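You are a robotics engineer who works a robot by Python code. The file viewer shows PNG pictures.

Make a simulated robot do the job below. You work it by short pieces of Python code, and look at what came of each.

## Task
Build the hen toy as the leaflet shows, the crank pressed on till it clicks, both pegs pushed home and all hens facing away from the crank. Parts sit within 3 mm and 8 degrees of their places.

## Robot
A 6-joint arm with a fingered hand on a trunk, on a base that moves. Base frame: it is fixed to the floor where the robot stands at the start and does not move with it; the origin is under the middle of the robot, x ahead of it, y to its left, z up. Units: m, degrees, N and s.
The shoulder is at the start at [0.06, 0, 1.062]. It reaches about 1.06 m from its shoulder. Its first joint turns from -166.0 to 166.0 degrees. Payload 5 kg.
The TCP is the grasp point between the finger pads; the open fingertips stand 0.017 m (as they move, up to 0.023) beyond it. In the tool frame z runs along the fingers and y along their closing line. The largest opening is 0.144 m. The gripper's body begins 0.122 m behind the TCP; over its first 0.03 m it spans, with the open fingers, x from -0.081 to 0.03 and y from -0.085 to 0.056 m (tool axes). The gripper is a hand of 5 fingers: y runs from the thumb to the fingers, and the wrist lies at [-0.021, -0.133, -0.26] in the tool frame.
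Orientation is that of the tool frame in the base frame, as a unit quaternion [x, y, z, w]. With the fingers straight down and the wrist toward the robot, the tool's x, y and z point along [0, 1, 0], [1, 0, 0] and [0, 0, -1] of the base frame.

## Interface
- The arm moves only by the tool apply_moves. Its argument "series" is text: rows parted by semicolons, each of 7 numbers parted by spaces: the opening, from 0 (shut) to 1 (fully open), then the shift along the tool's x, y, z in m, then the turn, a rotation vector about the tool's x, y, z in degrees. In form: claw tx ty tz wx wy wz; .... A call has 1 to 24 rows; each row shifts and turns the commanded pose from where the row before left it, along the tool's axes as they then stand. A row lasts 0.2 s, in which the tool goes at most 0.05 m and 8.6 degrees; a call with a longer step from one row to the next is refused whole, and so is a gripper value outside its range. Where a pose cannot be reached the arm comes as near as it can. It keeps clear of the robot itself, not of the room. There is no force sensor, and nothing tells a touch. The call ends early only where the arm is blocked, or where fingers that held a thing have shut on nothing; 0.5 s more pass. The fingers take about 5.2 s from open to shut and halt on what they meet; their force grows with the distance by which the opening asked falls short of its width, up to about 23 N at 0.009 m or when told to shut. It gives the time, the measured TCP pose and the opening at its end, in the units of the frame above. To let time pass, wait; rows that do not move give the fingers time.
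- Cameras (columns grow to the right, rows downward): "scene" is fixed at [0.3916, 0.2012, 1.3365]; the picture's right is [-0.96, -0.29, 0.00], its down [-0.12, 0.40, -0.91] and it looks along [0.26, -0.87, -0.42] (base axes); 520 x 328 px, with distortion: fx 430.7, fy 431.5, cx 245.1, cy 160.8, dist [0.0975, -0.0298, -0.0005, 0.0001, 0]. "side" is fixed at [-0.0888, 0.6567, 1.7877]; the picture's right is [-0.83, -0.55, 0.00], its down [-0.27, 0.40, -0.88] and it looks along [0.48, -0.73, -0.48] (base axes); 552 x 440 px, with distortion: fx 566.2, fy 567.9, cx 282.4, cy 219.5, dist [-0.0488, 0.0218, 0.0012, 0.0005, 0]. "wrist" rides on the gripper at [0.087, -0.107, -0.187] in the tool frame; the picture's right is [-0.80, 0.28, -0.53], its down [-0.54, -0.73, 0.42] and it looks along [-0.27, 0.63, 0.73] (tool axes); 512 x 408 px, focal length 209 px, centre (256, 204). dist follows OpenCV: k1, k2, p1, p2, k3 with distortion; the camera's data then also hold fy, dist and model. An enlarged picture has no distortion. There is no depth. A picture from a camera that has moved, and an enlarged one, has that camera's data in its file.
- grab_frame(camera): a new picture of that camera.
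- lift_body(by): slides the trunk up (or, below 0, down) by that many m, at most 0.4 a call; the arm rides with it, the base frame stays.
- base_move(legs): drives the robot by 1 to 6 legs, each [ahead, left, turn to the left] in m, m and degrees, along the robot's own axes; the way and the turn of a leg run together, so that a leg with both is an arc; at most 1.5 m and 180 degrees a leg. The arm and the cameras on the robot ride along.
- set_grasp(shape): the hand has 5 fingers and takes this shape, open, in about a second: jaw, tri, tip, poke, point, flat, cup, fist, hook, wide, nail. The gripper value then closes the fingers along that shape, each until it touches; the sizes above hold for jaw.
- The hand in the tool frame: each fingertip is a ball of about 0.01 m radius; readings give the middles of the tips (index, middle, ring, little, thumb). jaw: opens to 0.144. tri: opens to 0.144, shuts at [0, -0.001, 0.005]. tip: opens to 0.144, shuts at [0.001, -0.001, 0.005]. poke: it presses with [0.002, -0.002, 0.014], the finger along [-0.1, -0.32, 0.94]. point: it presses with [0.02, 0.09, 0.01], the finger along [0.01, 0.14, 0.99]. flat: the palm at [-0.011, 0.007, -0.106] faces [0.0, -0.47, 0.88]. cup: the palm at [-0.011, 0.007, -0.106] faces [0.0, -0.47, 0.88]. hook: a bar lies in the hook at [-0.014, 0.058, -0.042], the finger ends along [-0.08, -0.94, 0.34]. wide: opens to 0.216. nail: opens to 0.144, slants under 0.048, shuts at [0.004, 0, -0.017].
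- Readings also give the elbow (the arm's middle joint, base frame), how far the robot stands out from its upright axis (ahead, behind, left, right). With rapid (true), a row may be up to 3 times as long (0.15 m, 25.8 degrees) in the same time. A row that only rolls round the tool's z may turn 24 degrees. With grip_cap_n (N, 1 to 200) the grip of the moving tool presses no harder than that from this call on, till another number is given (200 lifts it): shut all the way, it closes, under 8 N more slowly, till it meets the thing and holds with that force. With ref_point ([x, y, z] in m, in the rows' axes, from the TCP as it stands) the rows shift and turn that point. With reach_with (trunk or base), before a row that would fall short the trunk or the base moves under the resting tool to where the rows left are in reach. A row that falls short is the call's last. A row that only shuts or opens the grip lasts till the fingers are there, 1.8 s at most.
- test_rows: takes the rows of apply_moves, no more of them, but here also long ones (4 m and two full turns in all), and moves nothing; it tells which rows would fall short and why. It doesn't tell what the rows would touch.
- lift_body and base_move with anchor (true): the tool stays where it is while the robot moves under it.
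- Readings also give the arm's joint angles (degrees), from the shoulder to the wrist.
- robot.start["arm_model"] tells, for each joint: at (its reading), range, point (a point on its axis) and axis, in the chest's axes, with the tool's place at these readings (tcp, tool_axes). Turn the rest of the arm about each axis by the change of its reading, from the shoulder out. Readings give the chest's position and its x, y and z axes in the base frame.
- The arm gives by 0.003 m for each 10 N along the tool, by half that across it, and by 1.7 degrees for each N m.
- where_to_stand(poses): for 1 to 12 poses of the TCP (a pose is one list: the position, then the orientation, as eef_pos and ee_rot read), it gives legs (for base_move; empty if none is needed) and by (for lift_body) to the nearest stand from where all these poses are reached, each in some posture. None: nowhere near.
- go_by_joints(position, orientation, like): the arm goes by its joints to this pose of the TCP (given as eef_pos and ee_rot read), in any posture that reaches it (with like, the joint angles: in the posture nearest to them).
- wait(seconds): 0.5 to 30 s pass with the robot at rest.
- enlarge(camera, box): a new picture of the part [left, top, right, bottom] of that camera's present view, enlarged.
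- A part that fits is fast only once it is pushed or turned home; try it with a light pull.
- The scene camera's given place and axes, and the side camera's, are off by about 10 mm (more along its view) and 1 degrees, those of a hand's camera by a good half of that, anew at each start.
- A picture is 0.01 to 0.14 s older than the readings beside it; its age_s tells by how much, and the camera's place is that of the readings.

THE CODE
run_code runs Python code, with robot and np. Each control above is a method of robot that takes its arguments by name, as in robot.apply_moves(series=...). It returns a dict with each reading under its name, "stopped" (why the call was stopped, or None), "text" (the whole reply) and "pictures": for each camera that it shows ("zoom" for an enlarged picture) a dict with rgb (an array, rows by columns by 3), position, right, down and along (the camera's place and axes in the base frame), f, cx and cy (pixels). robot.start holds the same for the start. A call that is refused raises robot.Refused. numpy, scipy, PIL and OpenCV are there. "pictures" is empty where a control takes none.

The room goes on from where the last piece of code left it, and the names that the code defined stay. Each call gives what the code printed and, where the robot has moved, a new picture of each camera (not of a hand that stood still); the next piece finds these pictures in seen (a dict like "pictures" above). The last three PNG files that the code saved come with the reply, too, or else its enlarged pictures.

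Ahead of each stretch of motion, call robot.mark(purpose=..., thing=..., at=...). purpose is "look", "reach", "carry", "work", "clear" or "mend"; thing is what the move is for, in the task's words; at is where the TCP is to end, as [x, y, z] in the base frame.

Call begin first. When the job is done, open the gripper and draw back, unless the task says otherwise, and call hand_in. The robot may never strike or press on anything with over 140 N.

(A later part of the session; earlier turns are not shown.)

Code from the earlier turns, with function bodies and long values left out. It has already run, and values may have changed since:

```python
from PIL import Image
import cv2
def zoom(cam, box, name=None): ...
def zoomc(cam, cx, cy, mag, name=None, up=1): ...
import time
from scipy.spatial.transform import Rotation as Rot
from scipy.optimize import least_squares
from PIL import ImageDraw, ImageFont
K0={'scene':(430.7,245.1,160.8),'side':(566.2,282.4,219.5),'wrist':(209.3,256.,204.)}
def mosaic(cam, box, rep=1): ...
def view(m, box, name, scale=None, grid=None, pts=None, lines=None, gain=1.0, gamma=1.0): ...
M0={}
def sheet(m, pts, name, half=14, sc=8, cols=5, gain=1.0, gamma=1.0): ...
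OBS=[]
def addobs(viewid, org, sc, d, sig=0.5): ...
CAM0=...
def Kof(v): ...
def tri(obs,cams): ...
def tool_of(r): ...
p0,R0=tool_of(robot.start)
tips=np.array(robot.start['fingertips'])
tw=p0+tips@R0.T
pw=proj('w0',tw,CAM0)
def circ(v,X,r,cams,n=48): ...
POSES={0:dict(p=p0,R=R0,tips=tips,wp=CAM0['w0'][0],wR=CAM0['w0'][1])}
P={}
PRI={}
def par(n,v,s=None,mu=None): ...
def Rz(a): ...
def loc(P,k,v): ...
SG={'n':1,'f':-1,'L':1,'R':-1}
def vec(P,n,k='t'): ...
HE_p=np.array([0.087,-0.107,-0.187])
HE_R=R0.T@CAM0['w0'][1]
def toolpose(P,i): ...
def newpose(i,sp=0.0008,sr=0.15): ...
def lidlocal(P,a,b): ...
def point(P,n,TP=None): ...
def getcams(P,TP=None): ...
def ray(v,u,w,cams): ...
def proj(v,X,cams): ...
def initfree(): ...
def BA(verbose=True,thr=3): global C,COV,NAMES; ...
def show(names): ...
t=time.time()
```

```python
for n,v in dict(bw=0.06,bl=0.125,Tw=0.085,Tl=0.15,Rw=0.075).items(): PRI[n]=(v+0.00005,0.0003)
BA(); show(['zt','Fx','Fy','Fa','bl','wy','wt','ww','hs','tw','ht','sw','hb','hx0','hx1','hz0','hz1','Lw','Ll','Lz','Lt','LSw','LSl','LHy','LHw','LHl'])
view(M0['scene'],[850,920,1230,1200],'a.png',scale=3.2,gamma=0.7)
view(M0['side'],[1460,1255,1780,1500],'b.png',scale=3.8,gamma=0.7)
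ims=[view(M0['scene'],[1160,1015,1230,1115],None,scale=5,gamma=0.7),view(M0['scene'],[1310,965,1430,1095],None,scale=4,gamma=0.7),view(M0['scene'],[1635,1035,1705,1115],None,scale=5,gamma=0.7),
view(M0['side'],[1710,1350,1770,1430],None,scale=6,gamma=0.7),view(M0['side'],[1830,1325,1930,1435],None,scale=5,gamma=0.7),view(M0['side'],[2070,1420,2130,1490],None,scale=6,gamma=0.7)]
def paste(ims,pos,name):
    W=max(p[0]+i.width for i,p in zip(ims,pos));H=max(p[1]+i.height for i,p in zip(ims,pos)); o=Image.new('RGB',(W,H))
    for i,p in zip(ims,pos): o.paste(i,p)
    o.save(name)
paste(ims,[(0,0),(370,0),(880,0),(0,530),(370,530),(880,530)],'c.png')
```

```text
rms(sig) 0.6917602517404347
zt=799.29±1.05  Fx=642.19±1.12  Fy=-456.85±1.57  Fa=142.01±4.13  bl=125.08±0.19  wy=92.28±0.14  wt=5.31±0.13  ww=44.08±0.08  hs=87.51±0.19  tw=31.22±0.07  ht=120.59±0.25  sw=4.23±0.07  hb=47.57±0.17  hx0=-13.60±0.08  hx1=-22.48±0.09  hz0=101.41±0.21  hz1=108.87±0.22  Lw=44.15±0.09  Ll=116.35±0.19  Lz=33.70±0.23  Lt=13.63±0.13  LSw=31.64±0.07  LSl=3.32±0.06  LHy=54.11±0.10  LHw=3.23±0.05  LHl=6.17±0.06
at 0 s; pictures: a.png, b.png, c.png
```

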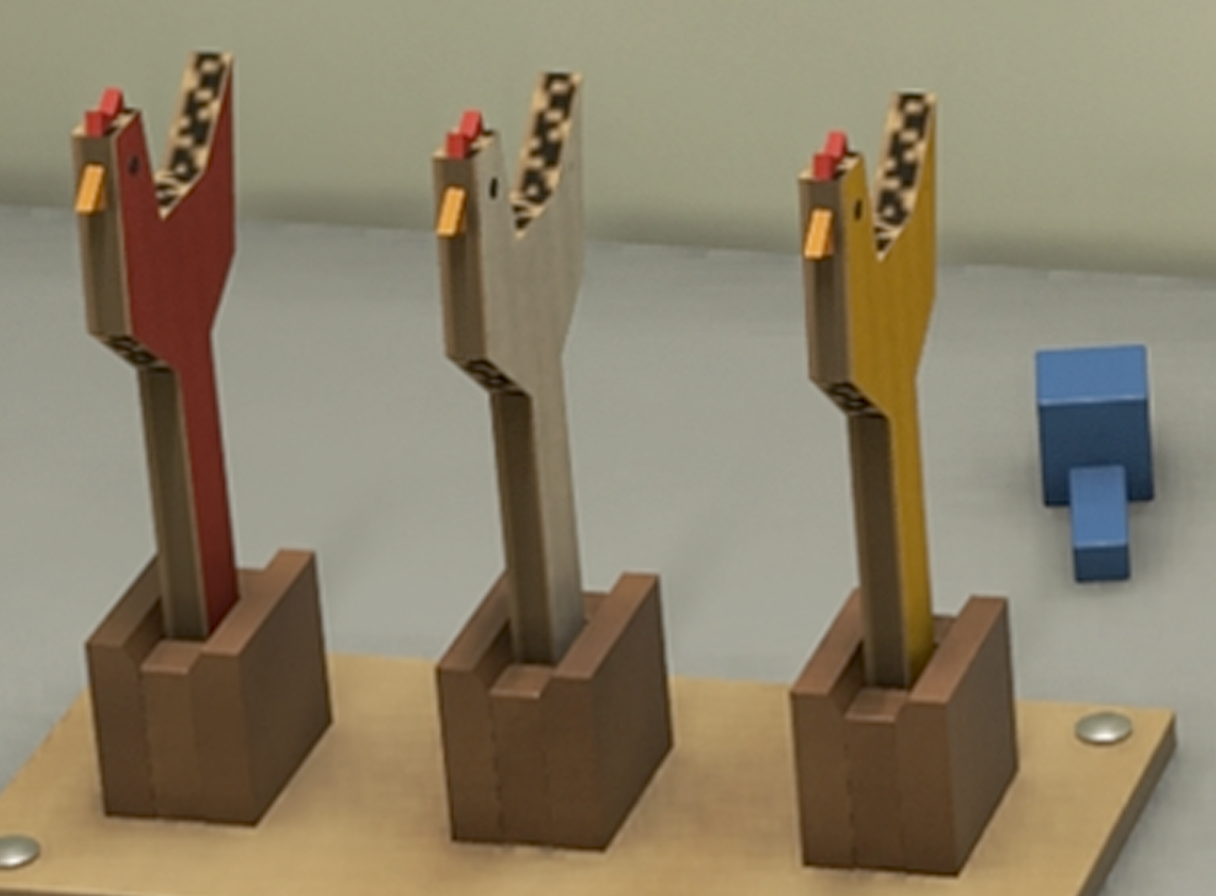

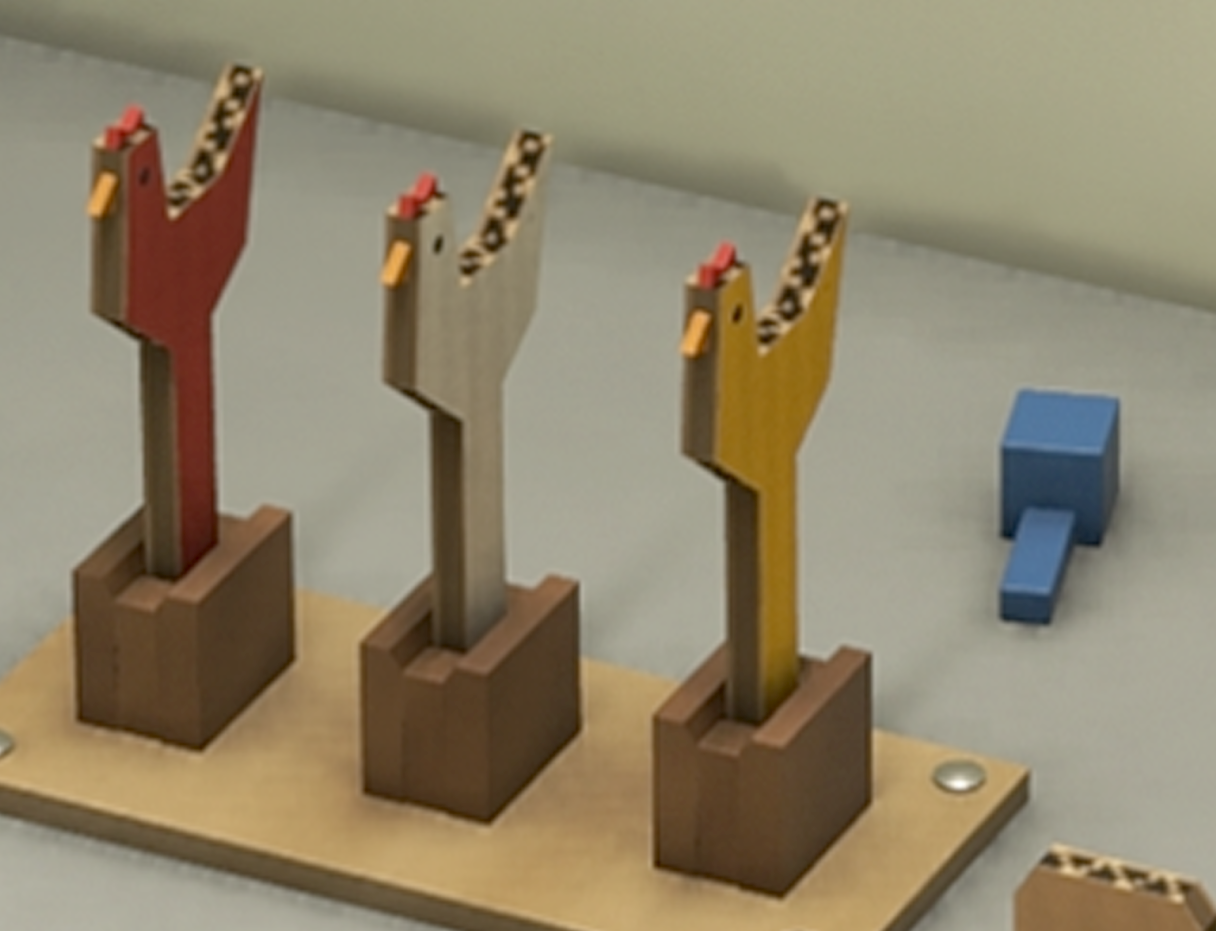

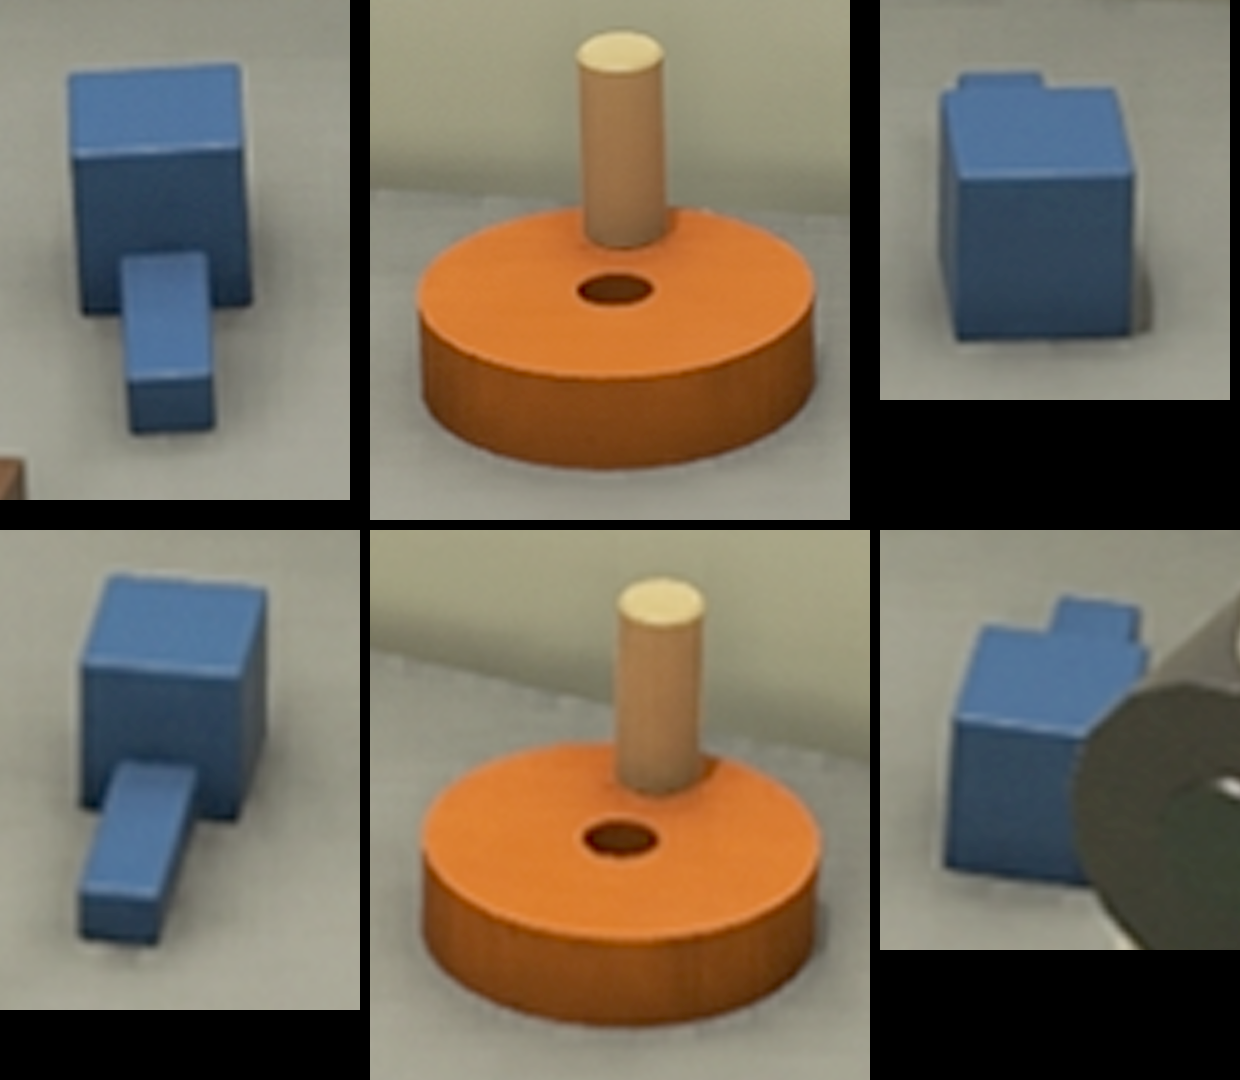

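```python
def px(org,sc,u,v): return (org[0]+u/sc,org[1]+v/sc)
def onplane(v,u,w,p0_,n,cams=None):
    p,d=ray(v,u,w,cams or C); n=np.asarray(n,float); return p+d*((np.asarray(p0_)-p)@n)/(d@n)
def toF(X,k='F'): return (np.asarray(X)-[P[k+'x'],P[k+'y'],P['zt']])@Rz(P[k+'a'])
def frF(v,k='F'): return np.array([P[k+'x'],P[k+'y'],P['zt']])+np.asarray(v,float)@Rz(P[k+'a']).T
# peg local: origin at head bottom centre, +y along shank
PEGOBS={1:[],2:[]}
def po(k,v,org,sc,d):
    for n,(u,w) in d.items(): PEGOBS[k].append((v,n,*px(org,sc,u,w)))
# names: (part,sx,sy,top)
po(1,'scene',(1160,1015),5,{('h',1,-1,1):(68,75),('h',-1,-1,1):(239,64),('h',-1,1,1):(243,145),('h',1,1,1):(73,155),('h',1,1,0):(83,316),('h',-1,1,0):(253,305),('s',1,0,1):(122,258),('s',-1,0,1):(206,252),('s',1,1,1):(126,378),('s',-1,1,1):(212,373),('s',1,1,0):(130,435),('s',-1,1,0):(215,430)})
po(1,'side',(1710,1350),6,{('h',1,-1,1):(109,45),('h',-1,-1,1):(268,59),('h',-1,1,1):(243,147),('h',1,1,1):(81,133),('h',1,1,0):(80,277),('h',-1,1,0):(240,292),('s',1,0,1):(117,230),('s',-1,0,1):(197,237),('s',1,1,1):(79,359),('s',-1,1,1):(160,366),('s',1,1,0):(79,408),('s',-1,1,0):(159,415)})
po(2,'scene',(1635,1035),5,{('h',-1,1,1):(61,92),('h',1,1,1):(235,89),('h',1,-1,1):(254,173),('h',-1,-1,1):(78,177),('h',-1,-1,0):(77,341),('h',1,-1,0):(252,337),('s',-1,1,1):(80,73),('s',1,1,1):(162,72)})
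po(2,'side',(2070,1420),6,{('h',-1,1,1):(103,96),('h',-1,-1,1):(72,187),('h',-1,-1,0):(64,338),('h',1,1,1):(269,117),('s',-1,1,1):(180,66),('s',1,1,1):(261,76)})
def pegpt(n,g):
    hw,hl,hh,sw_,sl,sz0,sz1=g; a,sx,sy,t=n
    return np.array([sx*hw,sy*hl,t*hh]) if a=='h' else np.array([sx*sw_,hl+sy*sl,sz1 if t else sz0])
def fitpegs():
    def f(x):
        r=[]
        for k in(1,2):
            q=x[7+3*(k-1):10+3*(k-1)]
            for v,n,u,w in PEGOBS[k]: r+=list(proj(v,np.array([q[0],q[1],P['zt']+x[13]])+Rz(q[2])@pegpt(n,x[:7]),C)-[u,w])
        return np.array(r+[x[13]/0.0005])
    s=least_squares(f,[.008,.008,.016,.004,.025,0,.006,.74,-.8,.3,.53,-.8,3.3,0]); return s
s=fitpegs(); print('peg dims',s.x[:7]*1000,'poses',s.x[7:9],np.degrees(s.x[9]),s.x[10:12],np.degrees(s.x[12]),s.x[13],np.sqrt((s.fun**2).mean())); print(np.sqrt(np.diag(np.linalg.inv(s.jac.T@s.jac)))*0.3*1000)
print('crank hole',tri([('scene',*px((1310,965),4,245,289)),('side',*px((1830,1325),5,251,308))],C))
print('knob top',tri([('scene',*px((1310,965),4,250,51)),('side',*px((1830,1325),5,291,72))],C))
# hens (R face), ochre
for n,a,b in [('tail',(936,94),(849,203)),('notch',(881,261),(763,357)),('headfront',(840,182),(719,292)),('breast',(850,384),(716,461)),('neck_n',(888,419),(758,492)),('neck_f',(916,380),(796,455)),('rump',(936,295),(832,380)),('stem_nL',(847,417),(724,484)),('holder_nRb',(958,874),(783,897)),('holder_nLb',(805,864),(655,865)),('holder_fRb',(1019,768),(872,803)),('holder_fRt',(1007,598),(871,652)),('holder_nRt',(946,703),(782,746)),
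 ('Wh_nRb',(604,850),(489,822)),('Rh_nRb',(255,826),(202,750)),('Wtail',(582,74),(553,135)),('Rtail',(233,53),(264,68))]:
    X,r=tri([('scene',*px((850,920),3.2,*a)),('side',*px((1460,1255),3.8,*b))],C); print(n,toF(X,'R')*1000,np.round(r,1))
view(M0['scene'],[770,1255,1100,1740],'a.png',scale=2.4,gamma=0.7)
view(M0['side'],[1305,1530,1590,1835],'b.png',scale=3.6,gamma=0.7)
view(M0['wrist'],[1530,850,1760,1020],'c.png',scale=5,gamma=0.7)
```

```text
peg dims [ 7.8944  8.7972 16.3713  3.8815 25.1811  0.1333  5.7963] poses [ 0.845  -0.7966] 24.116178954574124 [ 0.6274 -0.8322] 198.85481687258914 -0.0002659755746734364 0.25550121878032606
[0.0326 0.0765 0.0838 0.0381 0.1442 0.1269 0.0833 0.1083 0.1949 2.0175 0.0729 0.2021 2.253  0.1081]
crank hole (array([ 0.7679, -0.8286,  0.8106]), array([-0.1004, -0.1866,  0.0905,  0.2475]))
knob top (array([ 0.7713, -0.8421,  0.8348]), array([-0.0685, -0.1154,  0.0643,  0.1537]))
tail [-50.6202 -24.3173 100.169 ] [-0.1 -0.1  0.1  0.1]
notch [-51.033    4.9952  89.5467] [ 0.   0.1 -0.  -0.1]
headfront [-50.6176  17.9746 106.5056] [-0. -0.  0.  0.]
breast [-49.5769  17.1188  77.9058] [-0.2 -0.3  0.2  0.4]
neck_n [-50.8499   6.4396  67.7714] [-0.1 -0.1  0.1  0.1]
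neck_f [-51.0339  -5.7521  67.601 ] [-0.2 -0.2  0.2  0.3]
rump [-50.6327 -18.3204  73.8561] [ 0.  0. -0. -0.]
stem_nL [-45.3007   6.2778  67.6211] [-0.1 -0.1  0.1  0.2]
holder_nRb [-58.6046  14.8982   6.0123] [-0.  -0.1  0.   0.1]
holder_nLb [-37.9193  15.2765   6.1398] [-0.1 -0.2  0.1  0.2]
holder_fRb [-58.6892 -14.7275   5.8927] [-0.  -0.1  0.   0.1]
holder_fRt [-58.4762 -15.0813  31.4114] [-0.1 -0.2  0.1  0.3]
holder_nRt [-58.4128  14.3557  31.1427] [-0.2 -0.3  0.1  0.4]
Wh_nRb [-9.9928 14.1552  5.4859] [-0.2 -0.3  0.2  0.4]
Rh_nRb [38.9002 12.7359  4.5   ] [-0.1 -0.2  0.1  0.3]
Wtail [ -2.3689 -24.4021 100.1427] [-0.1 -0.1  0.1  0.2]
Rtail [ 45.9287 -24.8162 100.1049] [-0. -0.  0.  0.]
at 0 s; pictures: a.png, b.png, c.png
```

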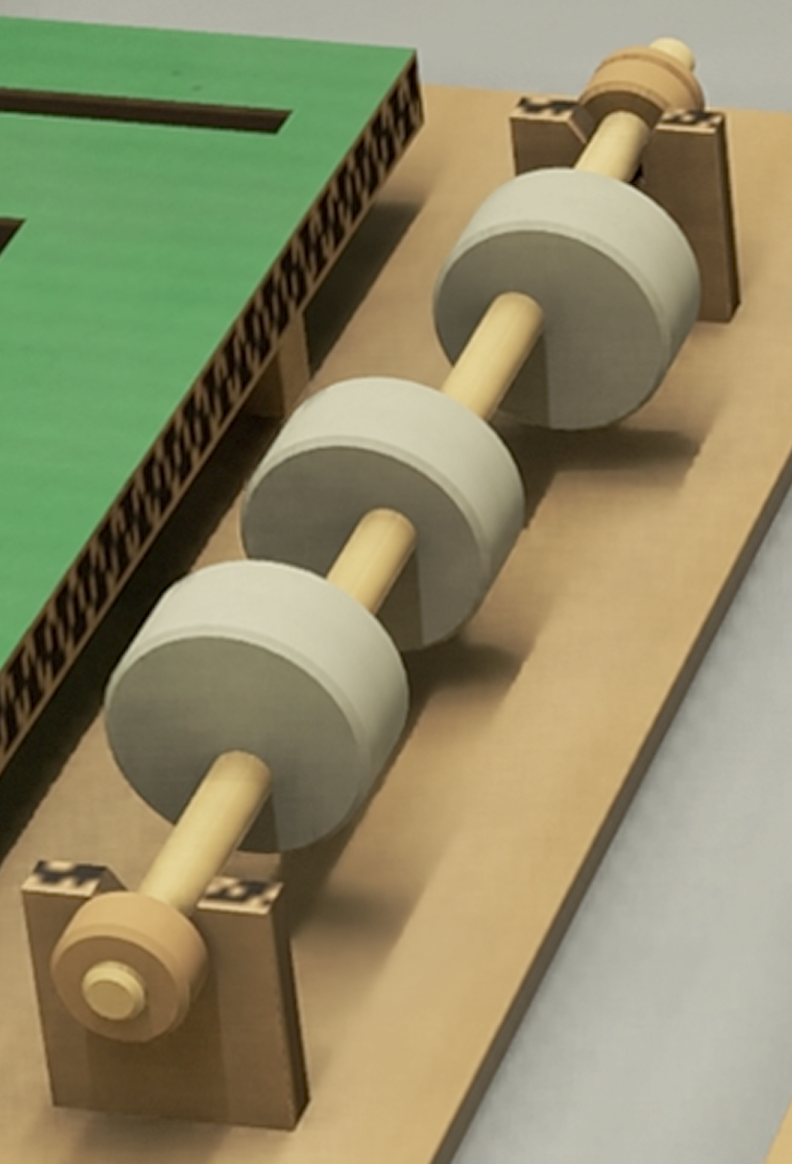

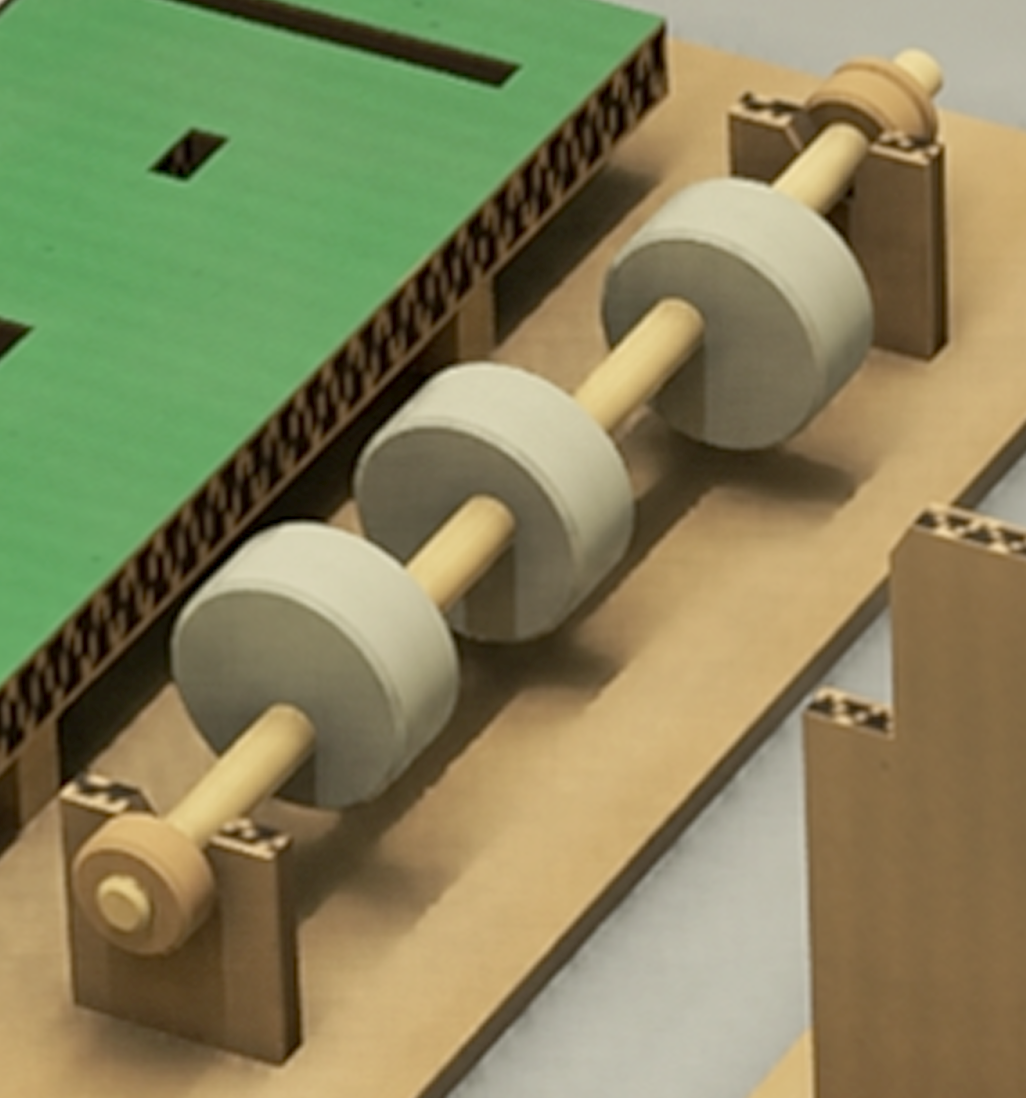

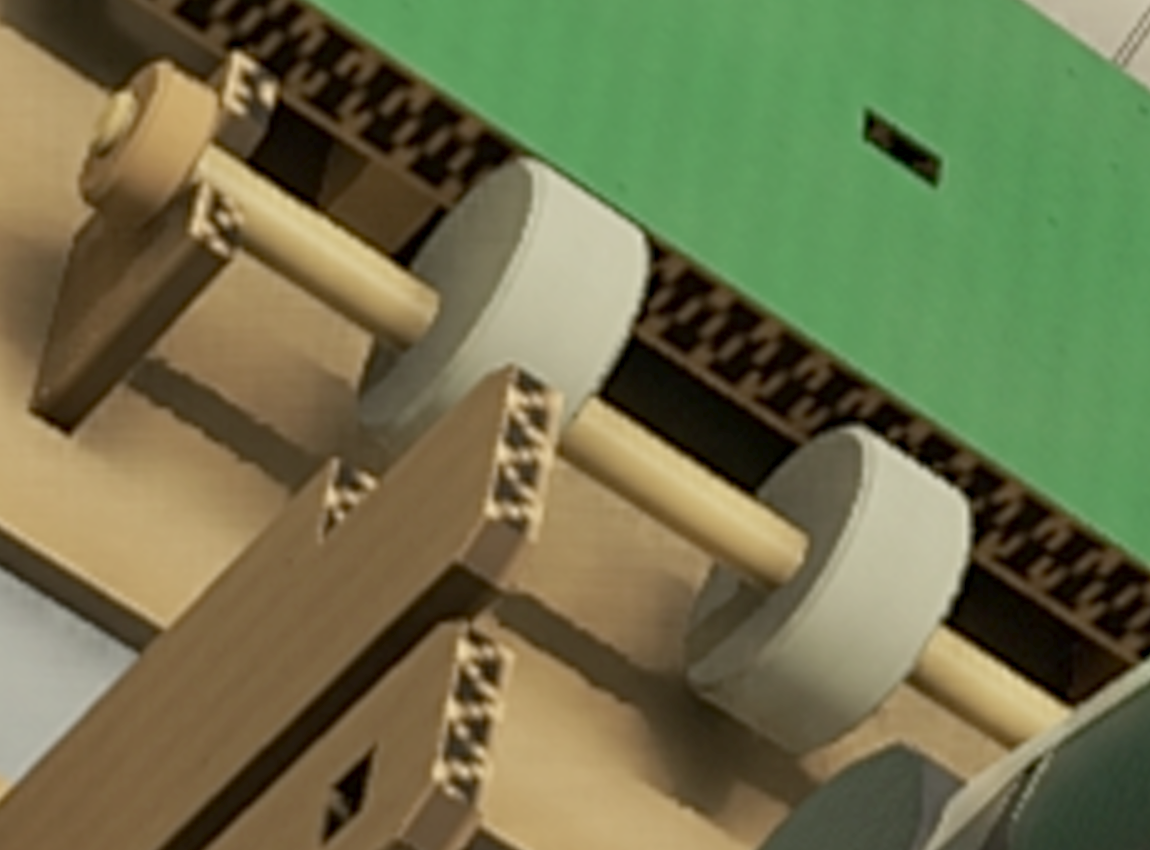

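```python
from scipy.ndimage import map_coordinates, gaussian_filter
import scipy.spatial
def earclip(poly):
    pts=[np.array(p,float) for p in poly]; idx=list(range(len(pts)))
    cr=lambda a,b,c:(b[0]-a[0])*(c[1]-a[1])-(b[1]-a[1])*(c[0]-a[0])
    if sum(pts[i][0]*pts[(i+1)%len(pts)][1]-pts[(i+1)%len(pts)][0]*pts[i][1] for i in idx)<0: idx=idx[::-1]
    T=[]
    while len(idx)>3:
        for k in range(len(idx)):
            i,j,l=idx[k-1],idx[k],idx[(k+1)%len(idx)]
            if cr(pts[i],pts[j],pts[l])<=1e-14: continue
            if any(cr(pts[i],pts[j],pts[m])>=-1e-14 and cr(pts[j],pts[l],pts[m])>=-1e-14 and cr(pts[l],pts[i],pts[m])>=-1e-14 for m in idx if m not in(i,j,l)): continue
            T.append((i,j,l)); idx.pop(k); break
        else: break
    T.append(tuple(idx[:3])); return T
def prism(A,B,poly2=None,hole=False):   # two matching 3D loops
    return dict(k='p',A=np.asarray(A,float),B=np.asarray(B,float),poly=poly2,hole=hole)
def box(c,h,hole=False):
    c=np.asarray(c,float); q=np.array([[1,1],[-1,1],[-1,-1],[1,-1]])*h[:2]
    return prism(c+np.c_[q,[h[2]]*4],c+np.c_[q,[-h[2]]*4],q,hole)
def cyl(a,b,r,rims=(1,1)): return dict(k='c',A=np.asarray(a,float),B=np.asarray(b,float),r=r,rims=rims)
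def xf(prims,p,R): return [dict(q,A=p+q['A']@R.T,B=p+q['B']@R.T) for q in prims]
def cylframe(q,cp):
    ax=q['B']-q['A']; ax=ax/np.linalg.norm(ax); d=cp-q['A']; d=d-ax*(d@ax); D=np.linalg.norm(d); e1=d/D; return ax,e1,np.cross(ax,e1),D
def tris(q,cp):
    if q.get('hole'): return np.zeros((0,3,3))
    if q['k']=='c':
        ax,e1,e2,D=cylframe(q,cp); t=np.linspace(0,2*np.pi,24,endpoint=False); o=q['r']*0.99*(np.outer(np.cos(t),e1)+np.outer(np.sin(t),e2)); A,B=q['A']+o,q['B']+o; T=[(0,i,i+1) for i in range(1,23)]
    else: A,B=q['A'],q['B']; T=earclip(q['poly'])
    n=len(A); out=[A[list(t)] for t in T]+[B[list(t)] for t in T]
    for i in range(n): j=(i+1)%n; out+=[np.array([A[i],A[j],B[j]]),np.array([A[i],B[j],B[i]])]
    return np.array(out)
def samples(prims,cp,plan=None,step=0.001):
    X=[];Tn=[];newplan=[];it=iter(plan) if plan else None
    def cnt(L):
        n=next(it) if it else max(2,int(L/step)); newplan.append(n); return n
    def seg(a,b):
        L=np.linalg.norm(b-a); n=cnt(L); t=(np.arange(n)+0.5)/n; X.append(a+np.outer(t,b-a)); Tn.append(np.tile((b-a)/max(L,1e-9),(n,1)))
    for q in prims:
        if q['k']=='p':
            n=len(q['A'])
            for i in range(n):
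                seg(q['A'][i],q['A'][(i+1)%n])
                if not q['hole']: seg(q['B'][i],q['B'][(i+1)%n]); seg(q['A'][i],q['B'][i])
        else:
            ax,e1,e2,D=cylframe(q,cp); r=q['r']; c=min(r/D,1); s=np.sqrt(1-c*c)
            if not q.get('hole'):
                for sg in(1,-1): o=r*(c*e1+sg*s*e2); seg(q['A']+o,q['B']+o)
            for e,on in zip((q['A'],q['B']),q['rims']):
                if not on: continue
                n=cnt(2*np.pi*r); t=np.arange(n)*2*np.pi/n; X.append(e+r*(np.outer(np.cos(t),e1)+np.outer(np.sin(t),e2))); Tn.append(-np.outer(np.sin(t),e1)+np.outer(np.cos(t),e2))
    return np.concatenate(X),np.concatenate(Tn),newplan
def visible(X,cp,prims,eps=0.0008):
    T=np.concatenate([tris(q,cp) for q in prims]); vis=np.ones(len(X),bool)
    e1=T[:,1]-T[:,0];e2=T[:,2]-T[:,0];s=cp-T[:,0]; q=np.cross(s,e1); nn=np.cross(e1,e2); e2s=np.cross(e2,s); tq=(e2*q).sum(1)
    for i in range(0,len(X),500):
        d=X[i:i+500]-cp; L=np.linalg.norm(d,axis=1); d=d/L[:,None]
        a=-(d@nn.T); a[np.abs(a)<1e-15]=1e-15; u=(d@e2s.T)/a; v=(d@q.T)/a; t=tq/a
        vis[i:i+500]=~((u>=0)&(v>=0)&(u+v<=1)&(t>0)&(t<L[:,None]-eps)).any(1)
    return vis
def search(img,uv,n,rng):
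    ts=np.arange(-rng-2,rng+2.01,0.25); tn=np.c_[-n[:,1],n[:,0]]; prof=0
    for o in(-1.,0,1.):
        Q=uv[:,None]+n[:,None]*ts[None,:,None]+o*tn[:,None]
        prof=prof+cv2.remap(img,Q[...,0].astype(np.float32),Q[...,1].astype(np.float32),cv2.INTER_LINEAR).astype(np.float32)/3
    bad=(prof.sum(2)==0).any(1)
    g=np.linalg.norm(scipy.ndimage.gaussian_filter1d(prof,3,axis=1,order=1,mode='nearest'),axis=2)*4
    pk=(g[:,1:-1]>=g[:,:-2])&(g[:,1:-1]>g[:,2:])&(np.abs(ts[1:-1])<=rng)
    sc=np.where(pk,g[:,1:-1]*np.exp(-0.5*(ts[1:-1]/(rng*0.8))**2),0); k=sc.argmax(1)+1; I=np.arange(len(uv))
    a,b,c=g[I,k-1],g[I,k],g[I,k+1]; off=ts[k]+0.25*np.clip(0.5*(a-c)/np.minimum(a-2*b+c,-1e-9),-1,1)
    return off,np.where(bad|(sc.max(1)==0),0,b)
def edgefit(model,x0,views,occ=[],rngs=(6,4,2.5,1.5),prior=None,masks={},step=0.001,gmin=3.0,cams=None,verbose=True,xs=1e-3):
    cams=cams or C; x=np.array(x0,float); x0=x.copy()
    for rng in rngs:
        data=[]; pr=model(x)
        for v,m in views.items():
            cp=cams[v][0]; X,Tn,plan=samples(pr,cp,step=step); vis=visible(X,cp,pr+occ)
            uv=proj(v,X,cams); t=proj(v,X+Tn*1e-4,cams)-uv; tl=np.linalg.norm(t,axis=1); t/=np.maximum(tl,1e-9)[:,None]; n=np.c_[-t[:,1],t[:,0]]
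            for poly in masks.get(v,[]): vis&=np.array([cv2.pointPolygonTest(np.array(poly,np.float32),(float(a),float(b)),False)<0 for a,b in uv])
            off,g=search(m['img'],uv,n,rng); ok=vis&(g>gmin)
            data.append((v,plan,ok,(uv+n*off[:,None])[ok],n[ok],np.sqrt(np.minimum(g[ok]/12,1)*np.minimum(tl[ok]*step/1e-4/3,1))))
        def f(x):
            pr=model(x); r=[]
            for v,plan,ok,tg,n,w in data:
                X,_,_=samples(pr,cams[v][0],plan); e=((proj(v,X[ok],cams)-tg)*n).sum(1); s=rng/4; r.append(w*np.sign(e)*s*np.sqrt(np.log1p((e/s)**2)))
            r=np.concatenate(r)
            return np.r_[r,(x-x0)/np.array(prior)] if prior is not None else r
        s=least_squares(f,x,x_scale=xs,max_nfev=15); x=s.x
    sd=np.sqrt(np.diag(np.linalg.pinv(s.jac.T@s.jac)))
    if verbose:
        pr=model(x)
        for v,plan,ok,tg,n,w in data:
            X,_,_=samples(pr,cams[v][0],plan); e=((proj(v,X[ok],cams)-tg)*n).sum(1); print('  ',v,'n',ok.sum(),'med|e|',np.round(np.median(np.abs(e)),2) if ok.sum() else None,end=';')
        print()
    return x,sd
def overlay(v,m,prims,name=None,occ=[],margin=25,box=None,scale=None,gamma=0.7,cams=None,step=0.001,maxsz=(1100,900),col=(0,255,255),hidden=False):
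    cams=cams or C; X,_,_=samples(prims,cams[v][0],step=step); vis=visible(X,cams[v][0],prims+occ)|hidden; uv=proj(v,X,cams)
    if box is None: box=[*(uv.min(0)-margin),*(uv.max(0)+margin)]
    l,t,r,b=[int(round(a)) for a in box]
    if scale is None: scale=np.floor(10*min(maxsz[0]/(r-l),maxsz[1]/(b-t)))/10
    im=view(m,[l,t,r,b],None,scale=scale,gamma=gamma); d=ImageDraw.Draw(im)
    for a,c in (uv[vis]-[l,t])*scale: d.ellipse([a-0.6,c-0.6,a+0.6,c+0.6],fill=col)
    d.text((3,3),f'{v} org({l},{t}) sc{scale}',fill=(255,255,0))
    if name: im.save(name)
    return im
Xe,r=tri([('scene',*px((770,1255),2.4,112,995)),('side',*px((1305,1530),3.6,120,905)),('w0',*px((1530,850),5,110,122))],C); print(Xe,toF(Xe,'T')*1000,r)
for n,a,b,c in [('rest nRt',(267,914),(275,861),(192,232)),('rest nRt_b',(283,884),(293,838),(232,256)),('rest nLt',(23,890),(60,796),(238,49)),('cam1 c',(237,744),(282,700),None),('cam2 c',(360,548),(463,535),None),('cam3 c',(547,331),(708,346),None),('rest2 nRt',(719,134),(930,166),None)]:
    ob=[('scene',*px((770,1255),2.4,*a)),('side',*px((1305,1530),3.6,*b))]+([('w0',*px((1530,850),5,*c))] if c else [])
    X,r=tri(ob,C); print(n,toF(X,'T')*1000,np.round(r,1))
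```

```text
[ 0.7671 -0.3322  0.8329] [-49.3984 105.3158  33.5677] [-0.2955 -0.1062  0.5128  0.2316 -0.0425 -0.0854]
rest nRt [-66.3901  94.921   39.6296] [ 0.4  0.2 -0.8 -0.6 -0.2  0.3]
rest nRt_b [-66.4128  89.649   40.0027] [ 0.1  0.4 -0.1 -0.8 -0.1  0.1]
rest nLt [-34.3549  95.2338  40.0027] [-0.2 -0.3  0.2 -0.2 -0.7  0.4]
cam1 c [-52.2587  67.8402  43.4987] [ 0.   0.3  0.  -0.4]
cam2 c [-45.6962   8.6584  31.2645] [ 0.1  0.4 -0.  -0.6]
cam3 c [-53.6621 -46.9879  30.9486] [ 0.1  0.2 -0.1 -0.4]
rest2 nRt [-67.3661 -88.6493  40.2153] [-0.  -0.1  0.   0.2]
at 0 s; pictures: none, as the robot has not moved
```

```python
SHN=['r','yn','yf','rc','c0','c1','c0f','c1f','Rc','cw','cy','e1x','e1z','e2x','e2z','e3x','e3z']
SH=dict(zip(SHN,np.array([3.8,105.3,-118,8.5,96,103,96,103,18.5,7.5,54,0,6,5,-3,-5,-3])/1000))
def shaft_local(g):
    pr=[cyl([0,g['yf'],0],[0,g['yn'],0],g['r']),cyl([0,g['c0'],0],[0,g['c1'],0],g['rc']),cyl([0,-g['c0f'],0],[0,-g['c1f'],0],g['rc'])]
    for i in(1,2,3):
        y=(2-i)*g['cy']; pr.append(cyl([g[f'e{i}x'],y-g['cw'],g[f'e{i}z']],[g[f'e{i}x'],y+g['cw'],g[f'e{i}z']],g['Rc']))
    return pr
def frame_local():
    q=P; h=[(q['ww'],q['bh']),(q['ww'],q['hs']),(q['tw'],q['hs']),(q['tw'],q['ht']-q['cz']),(q['tw']-q['ch'],q['ht']),(q['sw']+q['ch'],q['ht']),(q['sw'],q['ht']-q['cz']),(q['sw'],q['hb'])]
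    poly=np.array(h+[(-a,b) for a,b in h[::-1]]); pr=[box([0,q['wo'],q['bh']/2],np.array([q['bw'],q['bl'],q['bh']/2]))]
    hp=np.array([(q['hx0'],q['hz0']),(q['hx0'],q['hz1']),(q['hx1'],q['hz1']),(q['hx1'],q['hz0'])])
    L=lambda pl,y:np.c_[pl[:,0],[y]*len(pl),pl[:,1]]
    for s in(1,-1):
        pr.append(prism(L(poly,s*q['wy']+q['wt']/2),L(poly,s*q['wy']-q['wt']/2),poly))
        for e in(1,-1): pr.append(prism(L(hp,s*q['wy']+e*q['wt']/2),L(hp,s*q['wy']),hp,True))
    return pr
def frame_w(): return xf(frame_local(),frF([0,0,0]),Rz(P['Fa']))
def rests_w(): return xf([box([-0.0503,s*0.0923,0.022],np.array([0.016,0.0027,0.017])) for s in(1,-1)],frF([0,0,0],'T'),Rz(P['Ta']))
V0={'scene':M0['scene'],'side':M0['side'],'w0':M0['wrist']}
def mdl(x):
    g=dict(zip(SHN,x[4:])); return xf(shaft_local(g),frF(x[:3],'T'),Rz(P['Ta']+x[3]))
x0=np.r_[-0.0503,0,0.034,0,[SH[n] for n in SHN]]
x,sd=edgefit(mdl,x0,V0,occ=frame_w()+rests_w(),rngs=(6,5,4,3,2,1.5),prior=[0.01]*len(x0))
print(x[:4]*1000,sd[:4]*1000); print({n:(round(a*1000,2),round(b*1000,2)) for n,a,b in zip(SHN,x[4:],sd[4:])})
for v,nm in zip(V0,'abc'): overlay(v,V0[v],mdl(x),nm+'.png',occ=frame_w()+rests_w())
xsh=x
```

```text
scene n 762 med|e| 0.25;   side n 798 med|e| 0.27;   w0 n 655 med|e| 0.28;
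[-49.5581  -0.0098  33.6539  -0.0465] [0.086  0.1489 0.1193 0.4751]
{'r': (np.float64(4.04), np.float64(0.03)), 'yn': (np.float64(105.03), np.float64(0.23)), 'yf': (np.float64(-118.58), np.float64(0.33)), 'rc': (np.float64(8.05), np.float64(0.05)), 'c0': (np.float64(95.9), np.float64(0.24)), 'c1': (np.float64(104.16), np.float64(0.2)), 'c0f': (np.float64(96.38), np.float64(0.3)), 'c1f': (np.float64(105.06), np.float64(0.31)), 'Rc': (np.float64(17.43), np.float64(0.04)), 'cw': (np.float64(8.12), np.float64(0.04)), 'cy': (np.float64(53.93), np.float64(0.19)), 'e1x': (np.float64(1.12), np.float64(0.14)), 'e1z': (np.float64(5.03), np.float64(0.18)), 'e2x': (np.float64(3.76), np.float64(0.13)), 'e2z': (np.float64(-3.27), np.float64(0.18)), 'e3x': (np.float64(-5.01), np.float64(0.18)), 'e3z': (np.float64(-1.98), np.float64(0.26))}
at 0 s; pictures: a.png, b.png, c.png
```

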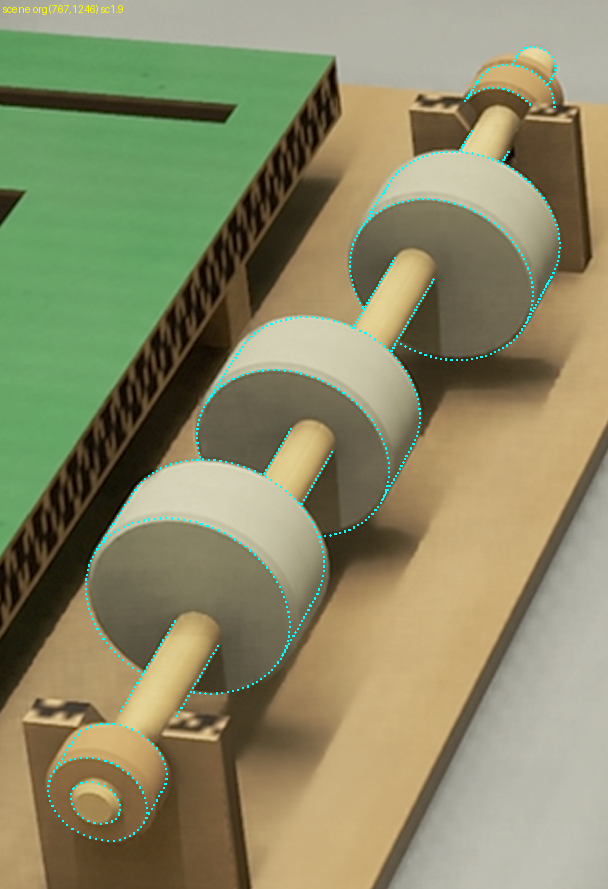

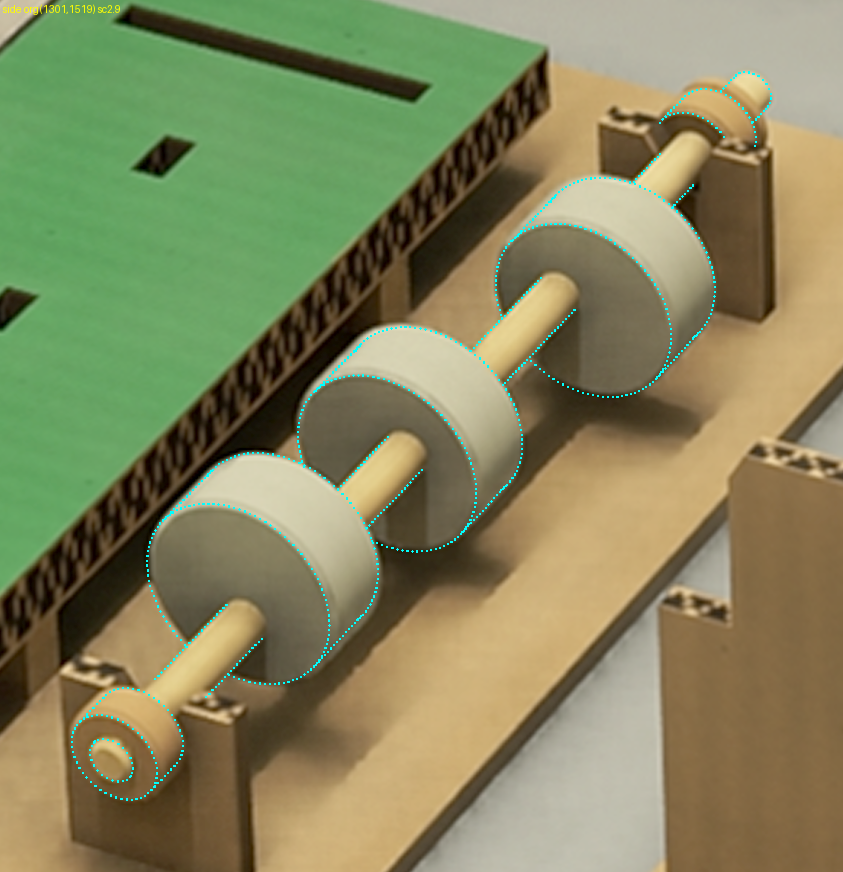

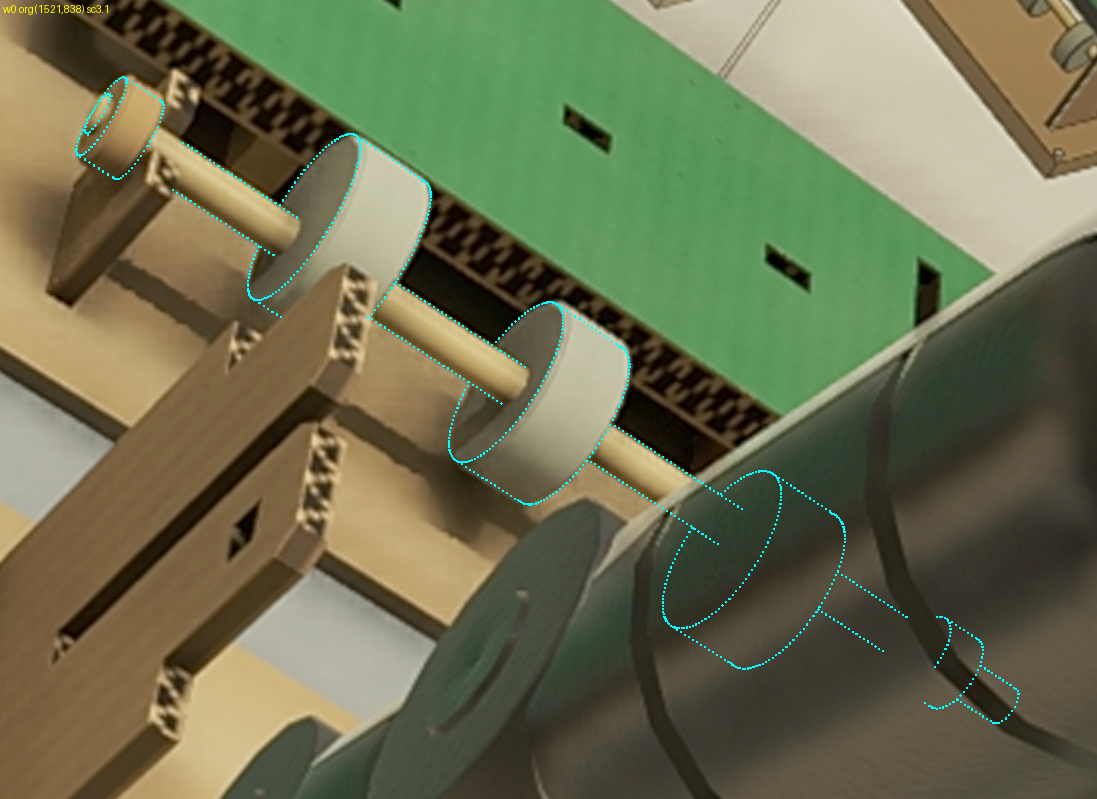

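```python
SH.update(zip(SHN,xsh[4:])); SH['r']=0.0039
CRN=['R','T','rh','e','rk','Lk']; CR=dict(zip(CRN,[0.0225,0.011,0.0043,0.014,0.0048,0.024]))
def crank_local(g):  # origin: centre of the underside, +z toward the knob, knob offset along -y
    return [cyl([0,0,0],[0,0,g['T']],g['R']),cyl([0,-g['e'],g['T']],[0,-g['e'],g['T']+g['Lk']],g['rk']),dict(cyl([0,0,0],[0,0,g['T']],g['rh']),hole=True)]
def mdl(x): return xf(crank_local(dict(zip(CRN,x[3:]))),np.array([x[0],x[1],P['zt']]),Rz(x[2]))
VF={'scene':M0['scene'],'side':M0['side']}
x,sd=edgefit(mdl,np.r_[0.7679,-0.8286,0.25,[CR[n] for n in CRN]],VF,rngs=(4,3,2,1.5),prior=[0.01,0.01,1]+[0.01]*6)
print(x*1000,sd*1000,np.degrees(x[2]-P['Fa']),toF([x[0],x[1],0.8])); xcr=x; CR.update(zip(CRN,x[3:]))
paste([overlay(v,VF[v],mdl(x),maxsz=(550,700)) for v in VF],[(0,0),(555,0)],'a.png')
zt=P['zt']
for n,v,u,w in [('edge far','scene',200+1074/.6875,800+167/.6875),('edge near','scene',200+992/.6875,800+790/.6875),('back edge','scene',200+345/.6875,800+122/.6875),('edge side','side',950+680/.8148,1150+728/.8148),('leaflet foot f','scene',200+415/.6875,800+249/.6875),('leaflet foot n','scene',200+28/.6875,800+716/.6875)]:
    X=onplane(v,u,w,[0,0,zt],[0,0,1]); print(n,X,toF(X))
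print('leaflet top f',toF(tri([('side',198.5*6,158.5*6),('w0',376*6,110*6)],C)[0]),'n',toF(tri([('side',113*6,210*6),('w0',297*6,35*6)],C)[0]))
m=mosaic('side',[300,330,470,440]); view(m,[1800,1980,2820,2640],'b.png',scale=1,grid=100)
m=mosaic('wrist',[0,225,270,408]); view(m,[0,1350,1620,2448],'c.png',scale=0.7,grid=200)
```

```text
scene n 349 med|e| 0.15;   side n 348 med|e| 0.25;
[ 767.3355 -827.3792  264.2888   23.065    11.8913    4.3391   15.4069    4.9178   23.4876] [0.0985 0.191  7.2929 0.0631 0.1178 0.1844 0.4176 0.0751 0.2638] 7.006015778909583 [ 0.0714 -0.3845  0.0007]
edge far [ 0.5958 -0.8957  0.7993] [-0.1081 -0.4278  0.    ]
edge near [ 0.5139 -0.3288  0.7993] [-0.1089  0.1449  0.    ]
back edge [ 1.1246 -0.8231  0.7993] [ 0.4257 -0.4309  0.    ]
edge side [ 0.5133 -0.3257  0.7993] [-0.109  0.148  0.   ]
leaflet foot f [ 0.9723 -0.6642  0.7993] [ 0.2974 -0.252   0.    ]
leaflet foot n [ 0.9136 -0.2522  0.7993] [0.2976 0.1642 0.    ]
leaflet top f [ 0.4354 -0.2496  0.2696] n [0.4451 0.1635 0.268 ]
at 0 s; pictures: a.png, b.png, c.png
```

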